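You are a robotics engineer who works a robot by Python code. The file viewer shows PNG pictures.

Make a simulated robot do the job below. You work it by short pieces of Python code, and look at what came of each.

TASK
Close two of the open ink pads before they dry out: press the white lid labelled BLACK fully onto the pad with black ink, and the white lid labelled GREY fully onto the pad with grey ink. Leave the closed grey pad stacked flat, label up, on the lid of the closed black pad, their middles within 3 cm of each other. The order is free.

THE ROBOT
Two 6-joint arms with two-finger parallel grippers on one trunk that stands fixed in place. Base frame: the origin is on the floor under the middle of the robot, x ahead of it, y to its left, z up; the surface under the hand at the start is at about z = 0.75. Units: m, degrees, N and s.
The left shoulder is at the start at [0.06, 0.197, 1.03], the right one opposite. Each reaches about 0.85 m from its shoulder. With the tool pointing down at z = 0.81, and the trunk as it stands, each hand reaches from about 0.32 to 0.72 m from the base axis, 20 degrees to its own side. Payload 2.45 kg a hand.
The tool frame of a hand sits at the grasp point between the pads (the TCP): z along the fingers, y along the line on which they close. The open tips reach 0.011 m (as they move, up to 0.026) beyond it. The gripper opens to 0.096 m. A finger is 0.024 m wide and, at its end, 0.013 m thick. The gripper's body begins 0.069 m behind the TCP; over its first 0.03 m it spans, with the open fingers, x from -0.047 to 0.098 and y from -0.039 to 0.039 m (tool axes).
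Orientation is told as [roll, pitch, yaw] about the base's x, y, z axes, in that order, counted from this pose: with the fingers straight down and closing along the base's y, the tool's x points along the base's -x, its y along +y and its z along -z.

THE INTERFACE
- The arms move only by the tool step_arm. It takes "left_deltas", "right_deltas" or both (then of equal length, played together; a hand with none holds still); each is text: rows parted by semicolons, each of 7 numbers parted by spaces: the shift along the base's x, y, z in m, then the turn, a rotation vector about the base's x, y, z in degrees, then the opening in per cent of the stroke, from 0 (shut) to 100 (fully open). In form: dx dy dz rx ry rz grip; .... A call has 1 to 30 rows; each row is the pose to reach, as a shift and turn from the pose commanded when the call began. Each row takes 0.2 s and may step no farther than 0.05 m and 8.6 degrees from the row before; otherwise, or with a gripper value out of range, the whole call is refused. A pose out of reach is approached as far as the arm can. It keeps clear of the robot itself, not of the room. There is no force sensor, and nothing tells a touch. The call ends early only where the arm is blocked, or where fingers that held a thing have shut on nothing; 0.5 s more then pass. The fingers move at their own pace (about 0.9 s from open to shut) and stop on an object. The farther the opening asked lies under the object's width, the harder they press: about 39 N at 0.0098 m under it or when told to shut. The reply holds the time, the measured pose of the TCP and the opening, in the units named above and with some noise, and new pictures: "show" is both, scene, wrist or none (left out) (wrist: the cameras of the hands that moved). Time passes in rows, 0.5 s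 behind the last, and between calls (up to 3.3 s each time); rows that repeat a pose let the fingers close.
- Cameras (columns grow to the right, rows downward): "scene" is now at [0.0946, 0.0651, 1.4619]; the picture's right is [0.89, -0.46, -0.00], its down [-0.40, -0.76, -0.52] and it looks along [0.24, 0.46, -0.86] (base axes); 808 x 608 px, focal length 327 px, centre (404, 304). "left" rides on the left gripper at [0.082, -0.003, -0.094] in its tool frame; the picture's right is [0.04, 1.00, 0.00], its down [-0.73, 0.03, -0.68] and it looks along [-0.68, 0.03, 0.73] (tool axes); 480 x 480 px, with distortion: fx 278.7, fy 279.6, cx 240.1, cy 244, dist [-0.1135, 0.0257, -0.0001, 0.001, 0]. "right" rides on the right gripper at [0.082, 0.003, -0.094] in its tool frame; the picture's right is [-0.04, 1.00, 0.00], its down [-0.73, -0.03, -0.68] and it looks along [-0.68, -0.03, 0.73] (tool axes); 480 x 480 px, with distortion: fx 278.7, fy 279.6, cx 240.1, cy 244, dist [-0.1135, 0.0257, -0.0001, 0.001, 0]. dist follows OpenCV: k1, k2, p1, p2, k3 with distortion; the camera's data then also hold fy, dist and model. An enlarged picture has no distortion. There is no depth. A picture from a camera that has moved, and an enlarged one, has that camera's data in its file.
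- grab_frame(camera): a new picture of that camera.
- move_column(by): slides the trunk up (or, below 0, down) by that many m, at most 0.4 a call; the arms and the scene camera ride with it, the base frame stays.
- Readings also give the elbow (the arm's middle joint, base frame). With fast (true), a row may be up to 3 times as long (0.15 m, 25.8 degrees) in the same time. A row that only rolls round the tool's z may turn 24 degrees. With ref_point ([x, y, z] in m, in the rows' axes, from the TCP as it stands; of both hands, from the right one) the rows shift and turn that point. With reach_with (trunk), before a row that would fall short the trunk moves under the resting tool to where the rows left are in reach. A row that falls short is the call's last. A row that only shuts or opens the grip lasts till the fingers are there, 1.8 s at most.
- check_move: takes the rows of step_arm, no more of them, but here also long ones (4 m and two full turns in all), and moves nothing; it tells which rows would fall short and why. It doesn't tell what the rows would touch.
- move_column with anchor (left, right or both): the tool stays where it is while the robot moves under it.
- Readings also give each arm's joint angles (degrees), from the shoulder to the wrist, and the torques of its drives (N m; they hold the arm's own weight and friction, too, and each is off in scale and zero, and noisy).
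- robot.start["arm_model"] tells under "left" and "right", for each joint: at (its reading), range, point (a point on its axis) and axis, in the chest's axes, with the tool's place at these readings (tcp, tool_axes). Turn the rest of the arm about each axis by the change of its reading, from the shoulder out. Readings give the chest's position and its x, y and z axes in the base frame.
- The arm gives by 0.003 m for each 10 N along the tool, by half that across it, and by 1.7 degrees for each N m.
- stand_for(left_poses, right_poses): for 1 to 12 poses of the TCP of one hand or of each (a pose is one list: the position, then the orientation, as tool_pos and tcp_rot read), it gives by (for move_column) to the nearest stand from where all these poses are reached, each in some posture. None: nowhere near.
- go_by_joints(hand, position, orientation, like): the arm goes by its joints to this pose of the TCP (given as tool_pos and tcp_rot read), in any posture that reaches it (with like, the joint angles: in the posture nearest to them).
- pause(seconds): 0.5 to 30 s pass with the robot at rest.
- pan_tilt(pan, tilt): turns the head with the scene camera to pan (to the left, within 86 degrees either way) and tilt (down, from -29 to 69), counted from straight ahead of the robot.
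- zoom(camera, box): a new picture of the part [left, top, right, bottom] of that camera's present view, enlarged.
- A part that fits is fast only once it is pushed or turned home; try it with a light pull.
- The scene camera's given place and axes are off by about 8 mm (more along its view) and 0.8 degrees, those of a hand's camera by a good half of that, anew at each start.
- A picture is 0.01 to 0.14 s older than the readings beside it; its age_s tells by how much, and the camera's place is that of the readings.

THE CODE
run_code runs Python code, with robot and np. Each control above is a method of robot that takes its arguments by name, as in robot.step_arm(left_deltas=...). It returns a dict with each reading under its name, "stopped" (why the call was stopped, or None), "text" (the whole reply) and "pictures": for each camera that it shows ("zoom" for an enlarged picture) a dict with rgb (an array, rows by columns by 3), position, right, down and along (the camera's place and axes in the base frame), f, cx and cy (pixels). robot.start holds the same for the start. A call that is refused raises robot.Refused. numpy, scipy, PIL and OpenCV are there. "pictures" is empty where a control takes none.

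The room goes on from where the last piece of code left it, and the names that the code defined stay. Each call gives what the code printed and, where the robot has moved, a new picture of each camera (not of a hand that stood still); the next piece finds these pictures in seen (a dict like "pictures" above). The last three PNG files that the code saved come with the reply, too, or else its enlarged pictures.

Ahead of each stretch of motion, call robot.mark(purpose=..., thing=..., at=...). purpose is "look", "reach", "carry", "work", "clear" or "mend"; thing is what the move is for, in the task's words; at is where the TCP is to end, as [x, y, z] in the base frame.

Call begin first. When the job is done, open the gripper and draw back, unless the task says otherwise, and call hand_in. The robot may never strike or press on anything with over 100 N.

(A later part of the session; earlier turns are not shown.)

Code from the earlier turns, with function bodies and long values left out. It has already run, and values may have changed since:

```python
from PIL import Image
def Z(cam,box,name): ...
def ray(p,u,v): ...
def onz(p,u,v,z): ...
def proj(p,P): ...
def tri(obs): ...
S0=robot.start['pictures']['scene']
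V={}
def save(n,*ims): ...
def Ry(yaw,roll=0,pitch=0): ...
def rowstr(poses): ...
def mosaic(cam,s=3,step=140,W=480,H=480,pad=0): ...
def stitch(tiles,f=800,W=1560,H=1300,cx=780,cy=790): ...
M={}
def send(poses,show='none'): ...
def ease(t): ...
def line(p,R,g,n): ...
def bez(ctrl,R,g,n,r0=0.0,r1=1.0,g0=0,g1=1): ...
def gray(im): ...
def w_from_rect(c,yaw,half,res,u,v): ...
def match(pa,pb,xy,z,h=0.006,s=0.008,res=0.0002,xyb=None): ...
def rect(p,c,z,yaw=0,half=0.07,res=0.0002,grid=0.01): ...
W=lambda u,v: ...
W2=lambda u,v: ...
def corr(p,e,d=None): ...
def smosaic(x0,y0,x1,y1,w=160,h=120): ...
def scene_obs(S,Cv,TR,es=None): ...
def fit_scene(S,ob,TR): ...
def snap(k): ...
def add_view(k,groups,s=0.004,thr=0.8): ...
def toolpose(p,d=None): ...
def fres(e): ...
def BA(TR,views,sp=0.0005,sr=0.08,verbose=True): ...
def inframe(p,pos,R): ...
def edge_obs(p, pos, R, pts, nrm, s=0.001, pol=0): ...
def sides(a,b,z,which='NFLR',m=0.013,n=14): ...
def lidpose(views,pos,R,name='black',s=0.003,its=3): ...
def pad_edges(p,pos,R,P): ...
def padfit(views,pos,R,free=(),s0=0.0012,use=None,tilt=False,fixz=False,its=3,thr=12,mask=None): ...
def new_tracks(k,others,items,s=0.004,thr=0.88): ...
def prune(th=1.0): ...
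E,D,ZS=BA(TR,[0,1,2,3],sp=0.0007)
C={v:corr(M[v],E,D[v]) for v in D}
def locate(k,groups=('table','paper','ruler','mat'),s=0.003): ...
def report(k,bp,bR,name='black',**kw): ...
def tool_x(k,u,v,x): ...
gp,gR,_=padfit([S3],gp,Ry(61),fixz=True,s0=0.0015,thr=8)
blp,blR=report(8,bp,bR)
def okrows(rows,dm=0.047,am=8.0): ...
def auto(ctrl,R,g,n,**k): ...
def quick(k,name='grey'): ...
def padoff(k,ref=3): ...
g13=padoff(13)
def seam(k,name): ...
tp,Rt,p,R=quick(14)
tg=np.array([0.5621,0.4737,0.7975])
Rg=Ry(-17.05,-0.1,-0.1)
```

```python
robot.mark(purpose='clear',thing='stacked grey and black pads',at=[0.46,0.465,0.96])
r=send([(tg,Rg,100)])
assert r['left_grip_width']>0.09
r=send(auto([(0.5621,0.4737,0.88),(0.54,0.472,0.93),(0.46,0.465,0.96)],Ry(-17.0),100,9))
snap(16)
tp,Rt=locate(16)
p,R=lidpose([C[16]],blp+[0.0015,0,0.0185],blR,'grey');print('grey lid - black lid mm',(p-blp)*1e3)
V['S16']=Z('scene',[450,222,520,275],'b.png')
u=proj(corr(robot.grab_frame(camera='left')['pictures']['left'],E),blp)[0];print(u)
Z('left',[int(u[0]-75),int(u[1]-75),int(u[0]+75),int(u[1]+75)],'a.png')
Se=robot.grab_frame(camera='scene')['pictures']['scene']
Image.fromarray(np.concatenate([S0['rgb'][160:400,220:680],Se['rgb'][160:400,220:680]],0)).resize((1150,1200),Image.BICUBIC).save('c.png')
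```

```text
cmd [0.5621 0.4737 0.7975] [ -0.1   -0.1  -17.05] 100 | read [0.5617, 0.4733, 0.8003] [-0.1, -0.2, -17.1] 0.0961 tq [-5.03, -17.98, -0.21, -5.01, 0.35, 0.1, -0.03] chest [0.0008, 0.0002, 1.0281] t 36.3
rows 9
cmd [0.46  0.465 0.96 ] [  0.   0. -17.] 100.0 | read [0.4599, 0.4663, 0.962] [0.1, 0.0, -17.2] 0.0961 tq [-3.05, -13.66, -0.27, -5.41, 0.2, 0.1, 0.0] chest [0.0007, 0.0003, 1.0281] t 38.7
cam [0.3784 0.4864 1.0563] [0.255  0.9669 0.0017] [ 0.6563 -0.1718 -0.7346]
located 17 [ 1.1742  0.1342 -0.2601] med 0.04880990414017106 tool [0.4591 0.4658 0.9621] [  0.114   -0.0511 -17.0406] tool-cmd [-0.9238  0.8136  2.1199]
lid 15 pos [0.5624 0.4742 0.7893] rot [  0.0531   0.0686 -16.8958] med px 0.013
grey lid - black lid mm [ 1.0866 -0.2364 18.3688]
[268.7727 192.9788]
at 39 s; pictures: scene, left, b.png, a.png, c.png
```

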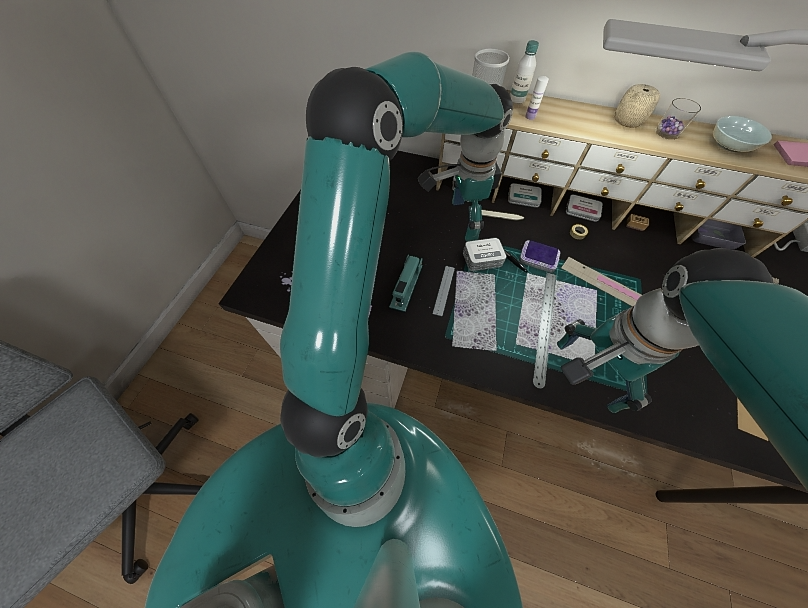

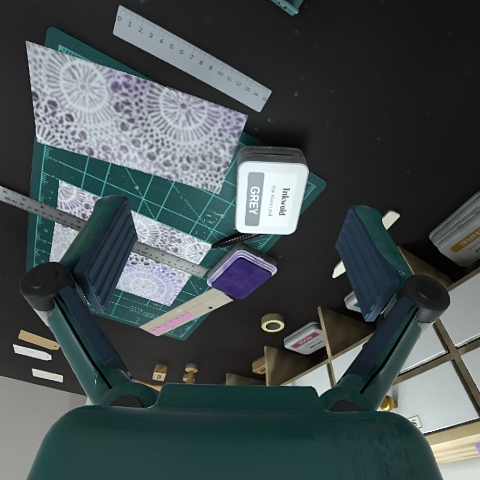

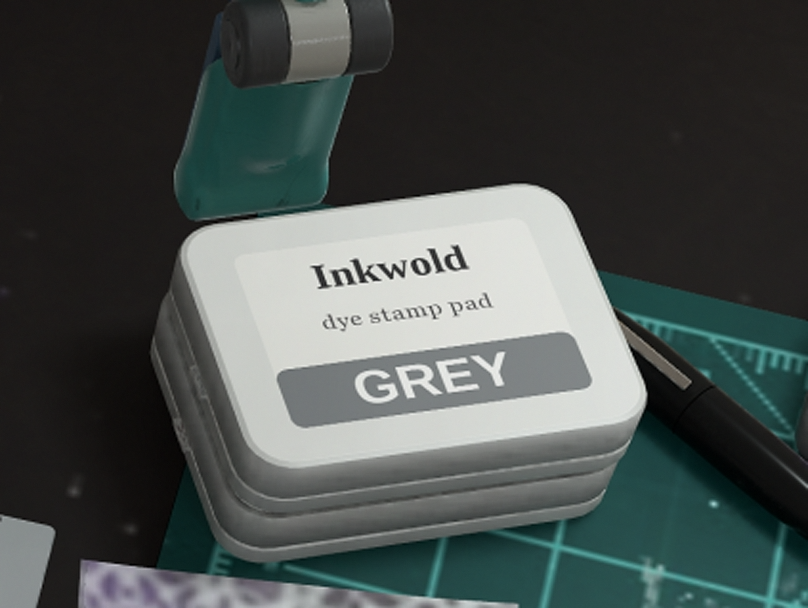

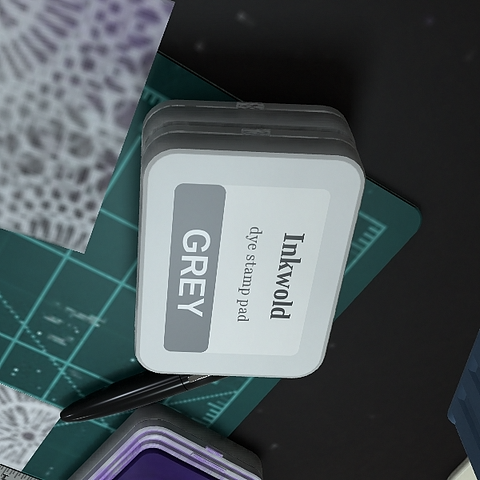

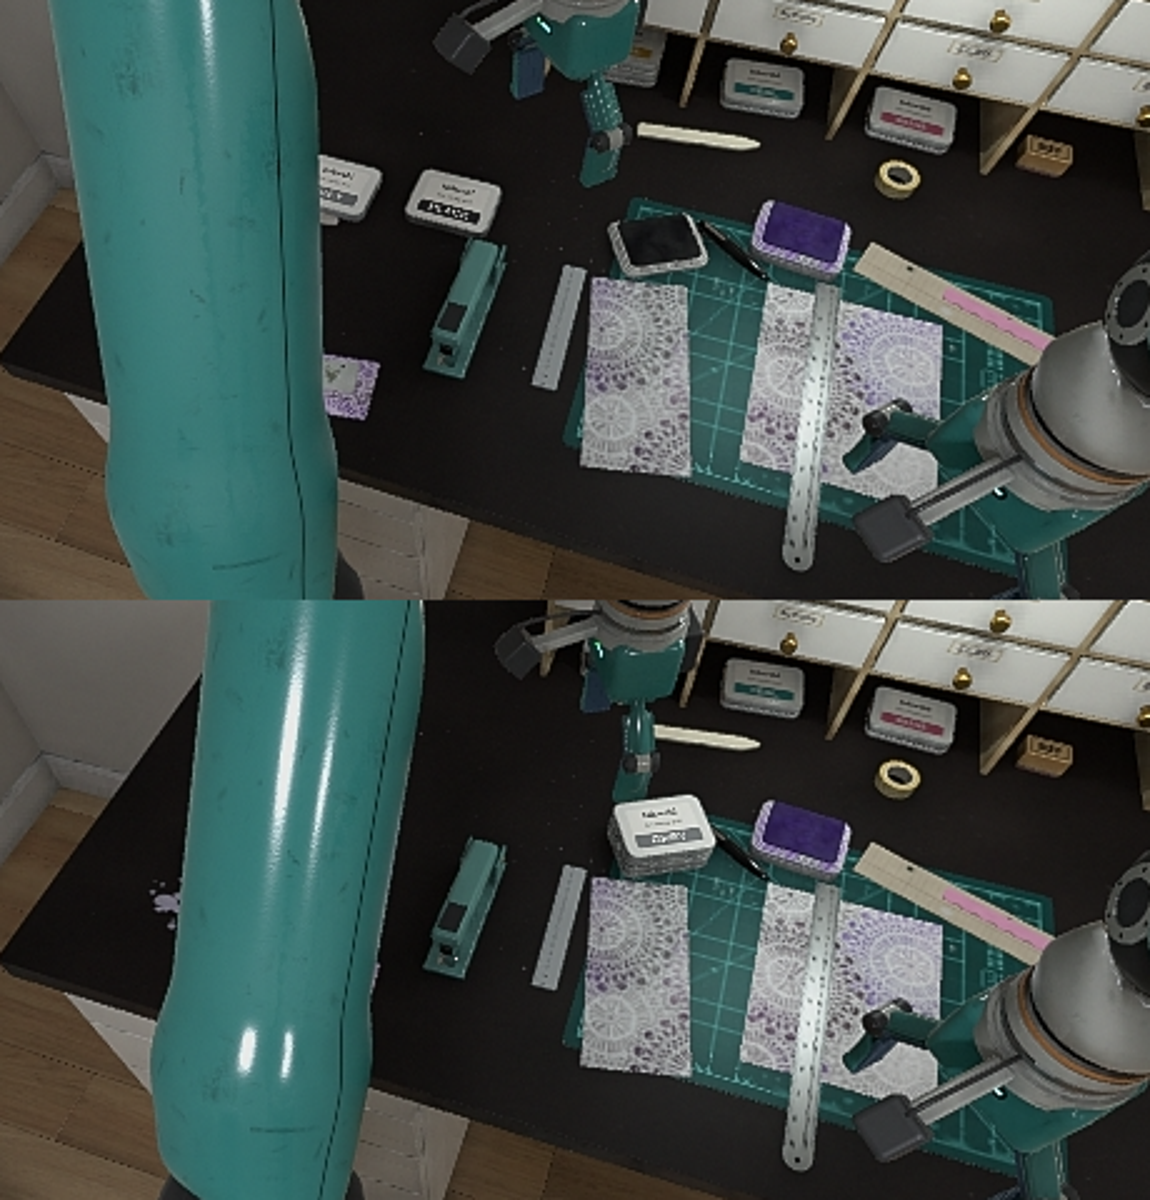

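Request:
hand_in()

```text
Handed in.
```

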